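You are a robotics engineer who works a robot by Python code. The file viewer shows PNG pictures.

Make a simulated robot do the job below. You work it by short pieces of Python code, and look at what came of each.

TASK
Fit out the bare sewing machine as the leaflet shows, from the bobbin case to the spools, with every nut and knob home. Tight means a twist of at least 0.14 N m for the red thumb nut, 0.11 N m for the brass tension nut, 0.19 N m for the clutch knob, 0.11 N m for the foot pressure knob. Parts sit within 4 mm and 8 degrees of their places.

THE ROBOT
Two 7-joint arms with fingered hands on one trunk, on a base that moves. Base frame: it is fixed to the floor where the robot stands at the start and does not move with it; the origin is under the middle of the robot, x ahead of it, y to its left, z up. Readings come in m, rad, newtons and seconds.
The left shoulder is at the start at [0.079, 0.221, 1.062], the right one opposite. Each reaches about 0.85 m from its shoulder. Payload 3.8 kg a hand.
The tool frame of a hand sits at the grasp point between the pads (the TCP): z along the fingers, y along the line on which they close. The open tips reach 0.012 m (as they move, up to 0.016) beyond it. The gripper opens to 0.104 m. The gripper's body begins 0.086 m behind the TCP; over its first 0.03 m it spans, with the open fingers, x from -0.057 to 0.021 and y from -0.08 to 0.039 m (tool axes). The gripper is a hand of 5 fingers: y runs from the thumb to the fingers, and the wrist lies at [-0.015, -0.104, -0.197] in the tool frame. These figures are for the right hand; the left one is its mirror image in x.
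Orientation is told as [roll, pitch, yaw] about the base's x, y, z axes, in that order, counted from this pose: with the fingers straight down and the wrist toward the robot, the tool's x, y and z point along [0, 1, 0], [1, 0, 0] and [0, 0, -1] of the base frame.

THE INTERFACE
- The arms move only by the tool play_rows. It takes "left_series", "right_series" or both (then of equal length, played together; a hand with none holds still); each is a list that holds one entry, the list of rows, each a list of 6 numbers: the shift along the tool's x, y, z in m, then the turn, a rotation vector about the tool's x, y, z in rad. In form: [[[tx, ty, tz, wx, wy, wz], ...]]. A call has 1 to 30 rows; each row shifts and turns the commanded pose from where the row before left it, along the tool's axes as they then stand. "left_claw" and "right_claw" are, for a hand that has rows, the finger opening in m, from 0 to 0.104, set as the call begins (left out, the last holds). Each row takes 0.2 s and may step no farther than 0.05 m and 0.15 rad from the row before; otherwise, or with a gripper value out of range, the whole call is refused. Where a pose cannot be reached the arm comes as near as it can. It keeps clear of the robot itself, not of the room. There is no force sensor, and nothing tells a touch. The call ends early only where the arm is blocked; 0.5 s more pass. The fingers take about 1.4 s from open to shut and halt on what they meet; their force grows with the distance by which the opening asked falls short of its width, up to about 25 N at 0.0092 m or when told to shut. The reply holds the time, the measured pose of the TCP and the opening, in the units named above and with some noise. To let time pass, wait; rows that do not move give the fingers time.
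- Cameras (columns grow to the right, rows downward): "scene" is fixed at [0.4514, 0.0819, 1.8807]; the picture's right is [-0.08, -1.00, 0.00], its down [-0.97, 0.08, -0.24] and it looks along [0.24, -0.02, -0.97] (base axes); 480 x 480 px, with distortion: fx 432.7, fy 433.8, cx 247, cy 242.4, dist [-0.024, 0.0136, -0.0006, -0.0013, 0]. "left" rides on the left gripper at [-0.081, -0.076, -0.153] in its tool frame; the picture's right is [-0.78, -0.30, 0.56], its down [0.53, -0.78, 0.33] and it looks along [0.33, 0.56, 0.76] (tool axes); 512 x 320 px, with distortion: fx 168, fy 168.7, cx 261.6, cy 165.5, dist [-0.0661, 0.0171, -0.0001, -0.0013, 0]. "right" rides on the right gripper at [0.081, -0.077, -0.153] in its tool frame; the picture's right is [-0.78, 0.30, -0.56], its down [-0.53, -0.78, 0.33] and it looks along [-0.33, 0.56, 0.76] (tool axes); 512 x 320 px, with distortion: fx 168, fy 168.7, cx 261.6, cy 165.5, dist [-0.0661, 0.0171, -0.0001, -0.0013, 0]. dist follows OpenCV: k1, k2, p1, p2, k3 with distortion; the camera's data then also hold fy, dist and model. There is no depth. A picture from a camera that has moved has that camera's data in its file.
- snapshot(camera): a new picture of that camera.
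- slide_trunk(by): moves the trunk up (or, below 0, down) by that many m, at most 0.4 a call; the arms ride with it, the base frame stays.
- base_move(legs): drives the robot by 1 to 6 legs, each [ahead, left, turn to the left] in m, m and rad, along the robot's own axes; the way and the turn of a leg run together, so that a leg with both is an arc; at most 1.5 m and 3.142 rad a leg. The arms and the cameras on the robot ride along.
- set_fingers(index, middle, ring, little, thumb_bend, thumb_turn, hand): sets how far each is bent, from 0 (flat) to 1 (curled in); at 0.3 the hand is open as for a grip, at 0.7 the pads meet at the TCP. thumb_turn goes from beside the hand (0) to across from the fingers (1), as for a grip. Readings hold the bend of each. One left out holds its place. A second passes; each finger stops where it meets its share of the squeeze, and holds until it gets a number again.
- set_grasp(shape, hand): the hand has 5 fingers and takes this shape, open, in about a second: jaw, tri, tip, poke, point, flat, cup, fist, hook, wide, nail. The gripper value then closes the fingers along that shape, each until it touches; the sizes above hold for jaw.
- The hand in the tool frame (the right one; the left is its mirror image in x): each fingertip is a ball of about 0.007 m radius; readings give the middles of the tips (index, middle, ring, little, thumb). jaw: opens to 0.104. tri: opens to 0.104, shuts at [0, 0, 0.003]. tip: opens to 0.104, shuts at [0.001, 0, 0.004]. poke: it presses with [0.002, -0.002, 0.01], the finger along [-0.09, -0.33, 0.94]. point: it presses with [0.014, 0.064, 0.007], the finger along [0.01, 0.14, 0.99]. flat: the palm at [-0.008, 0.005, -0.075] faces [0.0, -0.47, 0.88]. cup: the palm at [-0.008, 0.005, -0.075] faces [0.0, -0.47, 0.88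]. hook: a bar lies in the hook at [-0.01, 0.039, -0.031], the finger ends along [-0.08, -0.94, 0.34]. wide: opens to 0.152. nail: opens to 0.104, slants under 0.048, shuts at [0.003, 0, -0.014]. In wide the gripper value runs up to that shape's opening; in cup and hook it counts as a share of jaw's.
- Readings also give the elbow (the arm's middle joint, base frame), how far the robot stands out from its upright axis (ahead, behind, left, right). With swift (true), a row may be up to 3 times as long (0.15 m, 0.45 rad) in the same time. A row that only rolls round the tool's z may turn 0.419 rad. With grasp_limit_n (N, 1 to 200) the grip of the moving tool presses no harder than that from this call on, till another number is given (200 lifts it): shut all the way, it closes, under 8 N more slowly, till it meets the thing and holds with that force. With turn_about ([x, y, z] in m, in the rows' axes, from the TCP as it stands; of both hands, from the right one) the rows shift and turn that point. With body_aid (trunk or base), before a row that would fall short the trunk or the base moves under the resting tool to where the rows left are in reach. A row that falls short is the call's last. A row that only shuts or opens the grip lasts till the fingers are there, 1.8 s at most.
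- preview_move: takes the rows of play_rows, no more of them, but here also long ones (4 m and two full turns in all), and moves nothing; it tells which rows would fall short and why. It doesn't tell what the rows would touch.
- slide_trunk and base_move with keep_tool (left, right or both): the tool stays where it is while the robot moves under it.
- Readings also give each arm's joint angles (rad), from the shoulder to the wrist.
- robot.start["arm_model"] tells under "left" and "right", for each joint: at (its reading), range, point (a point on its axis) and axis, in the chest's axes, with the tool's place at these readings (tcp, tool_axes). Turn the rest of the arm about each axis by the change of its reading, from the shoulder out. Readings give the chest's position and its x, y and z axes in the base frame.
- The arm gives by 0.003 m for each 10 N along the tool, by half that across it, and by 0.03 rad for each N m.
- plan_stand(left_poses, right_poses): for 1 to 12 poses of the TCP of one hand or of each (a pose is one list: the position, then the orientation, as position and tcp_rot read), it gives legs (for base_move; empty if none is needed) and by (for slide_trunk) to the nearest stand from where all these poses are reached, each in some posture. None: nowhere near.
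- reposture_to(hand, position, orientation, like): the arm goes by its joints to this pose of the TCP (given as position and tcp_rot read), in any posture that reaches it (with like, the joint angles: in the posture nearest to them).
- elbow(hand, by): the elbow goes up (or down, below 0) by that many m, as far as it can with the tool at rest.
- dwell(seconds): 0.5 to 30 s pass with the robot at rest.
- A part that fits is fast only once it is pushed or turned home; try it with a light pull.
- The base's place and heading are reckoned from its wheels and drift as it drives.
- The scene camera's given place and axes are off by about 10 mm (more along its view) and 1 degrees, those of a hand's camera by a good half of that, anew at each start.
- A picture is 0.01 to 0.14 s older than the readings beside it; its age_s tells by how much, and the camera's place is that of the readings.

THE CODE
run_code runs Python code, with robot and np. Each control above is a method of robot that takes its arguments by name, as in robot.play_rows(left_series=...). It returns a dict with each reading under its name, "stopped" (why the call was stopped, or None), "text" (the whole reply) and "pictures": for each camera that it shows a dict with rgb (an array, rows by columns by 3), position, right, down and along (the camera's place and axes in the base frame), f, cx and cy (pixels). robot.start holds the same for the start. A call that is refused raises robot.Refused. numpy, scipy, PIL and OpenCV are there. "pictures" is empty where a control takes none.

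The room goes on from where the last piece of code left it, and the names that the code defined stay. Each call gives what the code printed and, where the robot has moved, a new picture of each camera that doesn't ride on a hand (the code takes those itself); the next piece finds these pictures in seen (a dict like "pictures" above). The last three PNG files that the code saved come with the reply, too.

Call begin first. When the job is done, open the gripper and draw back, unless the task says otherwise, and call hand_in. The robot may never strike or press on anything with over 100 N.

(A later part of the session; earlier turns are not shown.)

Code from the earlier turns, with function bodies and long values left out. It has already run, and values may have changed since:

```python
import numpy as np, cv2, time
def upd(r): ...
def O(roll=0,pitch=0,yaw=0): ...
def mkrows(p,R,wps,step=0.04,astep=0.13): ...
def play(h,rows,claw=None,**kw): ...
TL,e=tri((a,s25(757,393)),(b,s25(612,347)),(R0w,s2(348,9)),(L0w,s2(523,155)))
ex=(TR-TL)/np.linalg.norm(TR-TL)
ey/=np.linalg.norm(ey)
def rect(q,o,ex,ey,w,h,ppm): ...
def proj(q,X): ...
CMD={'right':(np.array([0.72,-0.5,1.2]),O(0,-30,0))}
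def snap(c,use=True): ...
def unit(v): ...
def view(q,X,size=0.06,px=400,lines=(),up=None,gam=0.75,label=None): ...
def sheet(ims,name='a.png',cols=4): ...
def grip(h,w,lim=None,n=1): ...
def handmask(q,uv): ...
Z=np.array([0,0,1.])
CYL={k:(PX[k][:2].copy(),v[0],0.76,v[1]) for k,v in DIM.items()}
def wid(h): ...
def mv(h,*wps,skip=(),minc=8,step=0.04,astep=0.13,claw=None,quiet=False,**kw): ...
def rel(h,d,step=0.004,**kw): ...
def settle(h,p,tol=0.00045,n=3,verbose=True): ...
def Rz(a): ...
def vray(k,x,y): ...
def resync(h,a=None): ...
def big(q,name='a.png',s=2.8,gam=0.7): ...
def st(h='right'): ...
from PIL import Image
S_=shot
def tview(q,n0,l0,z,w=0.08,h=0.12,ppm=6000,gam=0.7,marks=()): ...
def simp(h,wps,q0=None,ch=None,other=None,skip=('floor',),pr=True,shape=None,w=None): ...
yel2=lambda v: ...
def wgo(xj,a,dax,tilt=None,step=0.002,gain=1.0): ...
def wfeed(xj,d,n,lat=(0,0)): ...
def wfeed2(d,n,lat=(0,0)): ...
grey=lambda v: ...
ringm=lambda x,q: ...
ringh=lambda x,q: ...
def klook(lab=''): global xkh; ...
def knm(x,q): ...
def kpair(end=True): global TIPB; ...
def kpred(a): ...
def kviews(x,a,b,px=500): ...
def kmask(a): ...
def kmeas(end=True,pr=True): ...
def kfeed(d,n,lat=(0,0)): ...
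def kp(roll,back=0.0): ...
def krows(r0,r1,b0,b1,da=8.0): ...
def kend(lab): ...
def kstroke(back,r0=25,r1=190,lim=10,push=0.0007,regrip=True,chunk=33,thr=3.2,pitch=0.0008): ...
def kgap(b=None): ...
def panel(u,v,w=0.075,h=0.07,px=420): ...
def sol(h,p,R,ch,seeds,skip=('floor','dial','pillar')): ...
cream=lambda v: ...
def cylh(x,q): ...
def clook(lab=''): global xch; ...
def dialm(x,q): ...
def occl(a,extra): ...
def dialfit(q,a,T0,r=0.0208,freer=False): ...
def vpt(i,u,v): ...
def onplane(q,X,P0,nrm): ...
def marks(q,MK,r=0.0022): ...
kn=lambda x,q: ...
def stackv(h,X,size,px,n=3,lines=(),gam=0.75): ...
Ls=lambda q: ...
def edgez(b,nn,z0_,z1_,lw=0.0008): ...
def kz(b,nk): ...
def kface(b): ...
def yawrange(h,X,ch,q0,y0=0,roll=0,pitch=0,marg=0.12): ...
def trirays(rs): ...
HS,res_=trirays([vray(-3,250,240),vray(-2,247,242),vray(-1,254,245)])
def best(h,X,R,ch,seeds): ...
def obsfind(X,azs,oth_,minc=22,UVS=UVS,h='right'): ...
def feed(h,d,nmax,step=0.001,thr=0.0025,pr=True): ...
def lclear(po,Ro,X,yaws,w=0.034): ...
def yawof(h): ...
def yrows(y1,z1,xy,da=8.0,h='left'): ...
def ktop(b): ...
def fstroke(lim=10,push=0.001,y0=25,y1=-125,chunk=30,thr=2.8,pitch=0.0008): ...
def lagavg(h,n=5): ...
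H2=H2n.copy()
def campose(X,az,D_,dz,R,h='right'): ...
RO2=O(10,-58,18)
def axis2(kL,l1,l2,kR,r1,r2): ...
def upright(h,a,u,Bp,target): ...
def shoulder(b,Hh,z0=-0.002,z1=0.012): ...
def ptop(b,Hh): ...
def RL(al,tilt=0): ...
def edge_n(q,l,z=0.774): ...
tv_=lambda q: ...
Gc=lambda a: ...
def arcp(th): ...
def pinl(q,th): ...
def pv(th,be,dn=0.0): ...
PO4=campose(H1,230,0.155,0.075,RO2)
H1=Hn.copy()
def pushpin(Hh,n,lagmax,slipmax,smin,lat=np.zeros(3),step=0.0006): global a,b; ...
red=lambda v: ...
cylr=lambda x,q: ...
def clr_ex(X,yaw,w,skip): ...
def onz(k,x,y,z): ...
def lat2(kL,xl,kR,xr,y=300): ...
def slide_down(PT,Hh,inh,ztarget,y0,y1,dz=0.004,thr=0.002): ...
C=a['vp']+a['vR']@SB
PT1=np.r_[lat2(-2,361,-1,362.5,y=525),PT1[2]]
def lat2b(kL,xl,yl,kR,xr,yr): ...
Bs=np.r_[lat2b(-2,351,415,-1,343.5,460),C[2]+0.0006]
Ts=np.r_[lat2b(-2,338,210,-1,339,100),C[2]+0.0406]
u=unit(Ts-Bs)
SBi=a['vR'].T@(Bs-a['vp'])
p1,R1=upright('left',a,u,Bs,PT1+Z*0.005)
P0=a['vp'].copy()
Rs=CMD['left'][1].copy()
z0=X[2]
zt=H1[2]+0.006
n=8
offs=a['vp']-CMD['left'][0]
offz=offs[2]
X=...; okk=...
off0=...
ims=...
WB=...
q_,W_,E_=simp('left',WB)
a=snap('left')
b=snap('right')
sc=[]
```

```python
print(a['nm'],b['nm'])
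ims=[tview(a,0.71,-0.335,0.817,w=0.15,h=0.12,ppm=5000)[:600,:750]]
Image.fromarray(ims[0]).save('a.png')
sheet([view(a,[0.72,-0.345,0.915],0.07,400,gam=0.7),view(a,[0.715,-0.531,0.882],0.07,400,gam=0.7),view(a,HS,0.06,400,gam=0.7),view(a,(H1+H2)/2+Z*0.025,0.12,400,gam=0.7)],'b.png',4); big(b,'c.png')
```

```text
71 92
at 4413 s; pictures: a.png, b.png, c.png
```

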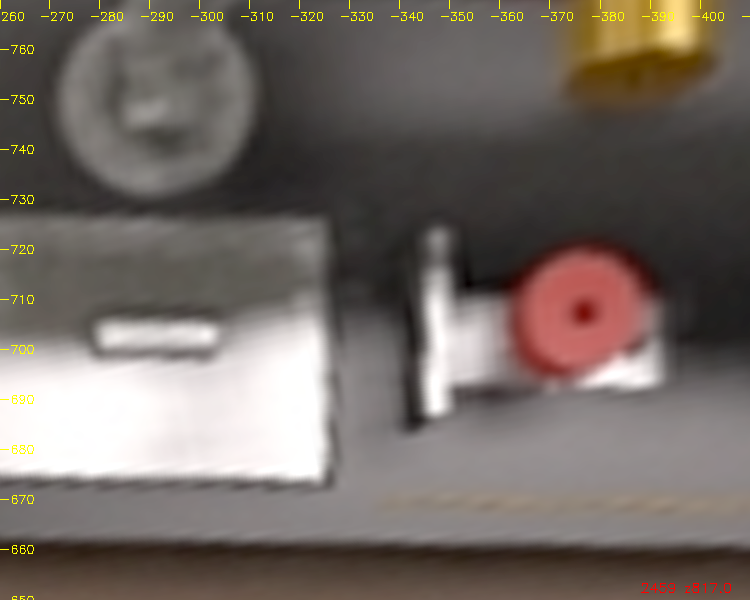

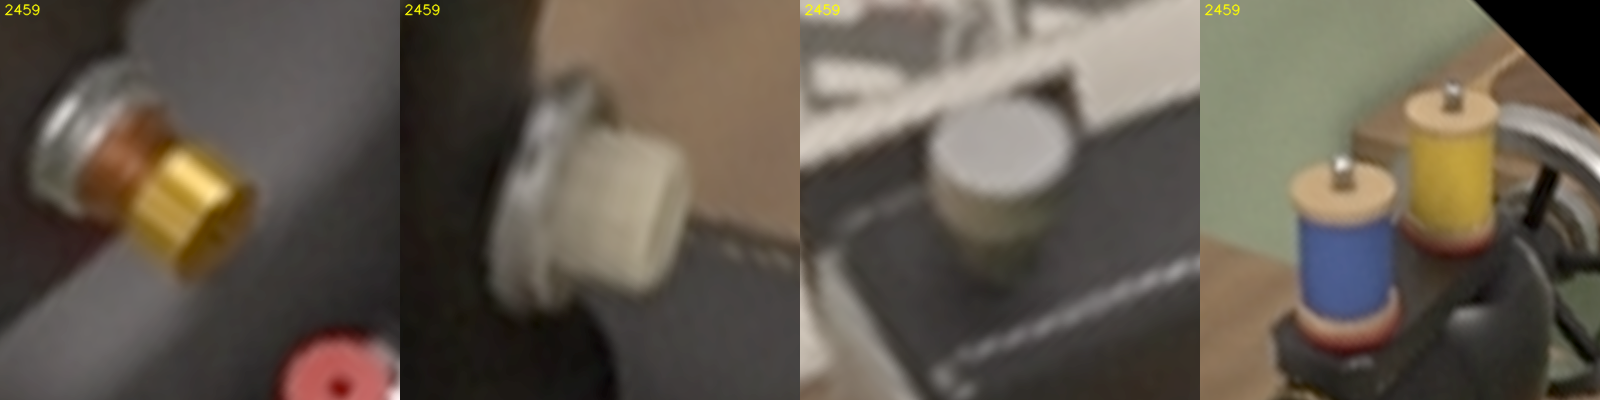

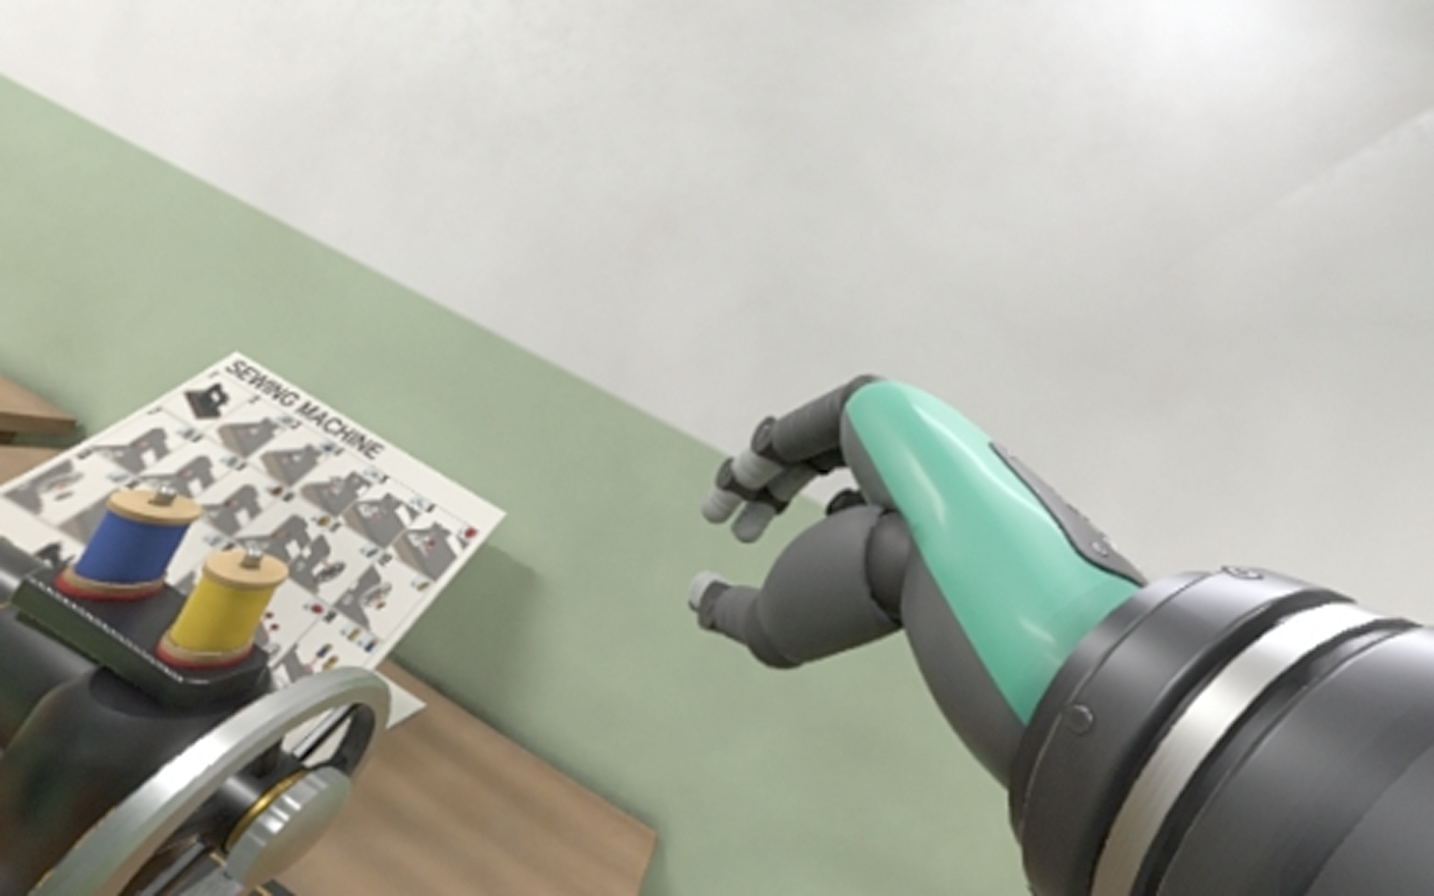

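```python
WL=[(np.array([0.80,-0.05,1.13]),O(0,-20,-25)),(np.array([0.82,0.10,1.14]),O(0,-35,-15))]
q_,W_,E_=simp('left',WL); assert E_<1e-3 and W_[0]>30
mv('left',*WL,minc=30); 
WRr=[(np.array([0.72,-0.80,1.17]),O(10,-55,5))]
q_,W_,E_=simp('right',WRr); assert E_<1e-3 and W_[0]>30
mv('right',*WRr,minc=30)
for h in ('left','right'): grip(h,0.10,200,4)
upd(robot.dwell(seconds=3.0)); st('left'); st('right'); print(wid('left'),wid('right'))
s_=snap('scene'); Image.fromarray(s_['rgb'][10:350,70:440]).resize((1295,1190),Image.BICUBIC).save('a.png')
```

```text
[ 0.8  -0.05  1.13] [  0. -20. -25.] e 0.0000 dq 0.05 [ 2.58  1.63 -1.77  2.03  1.54 -1.17  0.29] elb [0.44 0.2  1.1 ] (117, 'footM') chest 138 other 999
[0.82 0.1  1.14] [  0. -35. -15.] e 0.0000 dq 0.05 [ 2.62  1.92 -1.75  1.92  1.5  -0.99  0.01] elb [0.38 0.21 1.04] (175, 'side') chest 257 other 999
mv left (101.9, 'footM', 'index') (468.5, 'index', 'index')
[ 0.72 -0.8   1.17] [ 10. -55.   5.] e 0.0000 dq 0.08 [ 1.9   1.49 -1.45  1.62 -0.49  0.41  2.24] elb [ 0.2  -0.8   1.11] (184, 'wheelM') chest 291 other 999
mv right (176.7, 'wheelM', 'thumb') (746.0, 'cam', 'cam')
[0.818 0.101 1.143] [  0.3 -34.8 -15. ] [ 2.57  1.92 -1.72  1.92  1.5  -0.98  0.01] elb [0.37 0.21 1.04] [(182, 'side', 'arm'), (226, 'shirt', 'arm')] 1.1062
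[ 0.72  -0.8    1.168] [  9.8 -54.8   4.8] [ 1.89  1.49 -1.43  1.63 -0.52  0.4   2.26] elb [ 0.2  -0.8   1.11] [(246, 'wheelM', 'thumb'), (258, 'knobM', 'thumb')] 1.1062
0.099 0.0997
at 4423 s; pictures: scene, a.png
```

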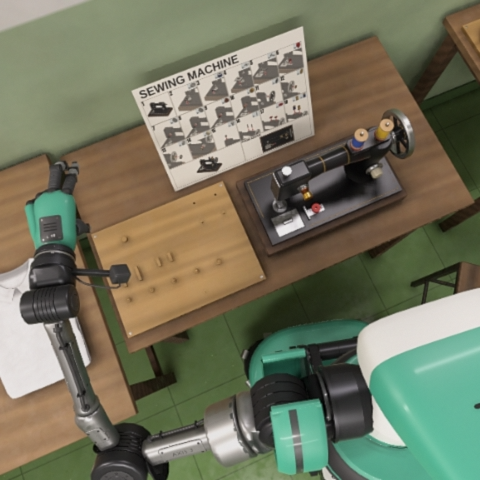

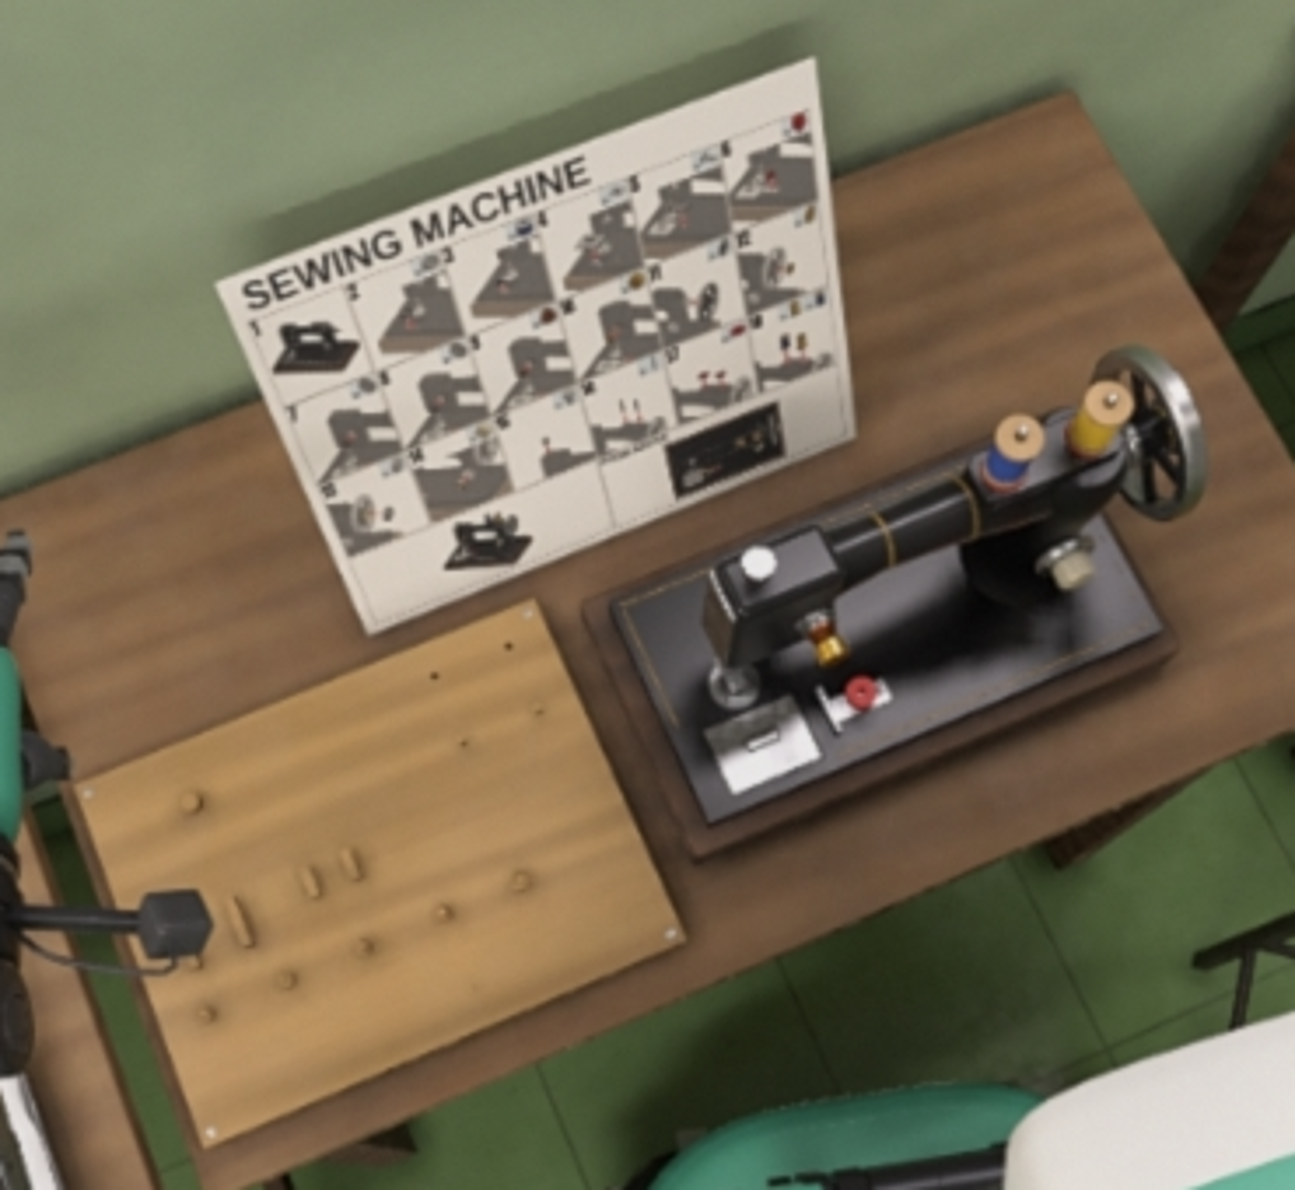

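Request:
hand_in()

```text
Handed in.
```

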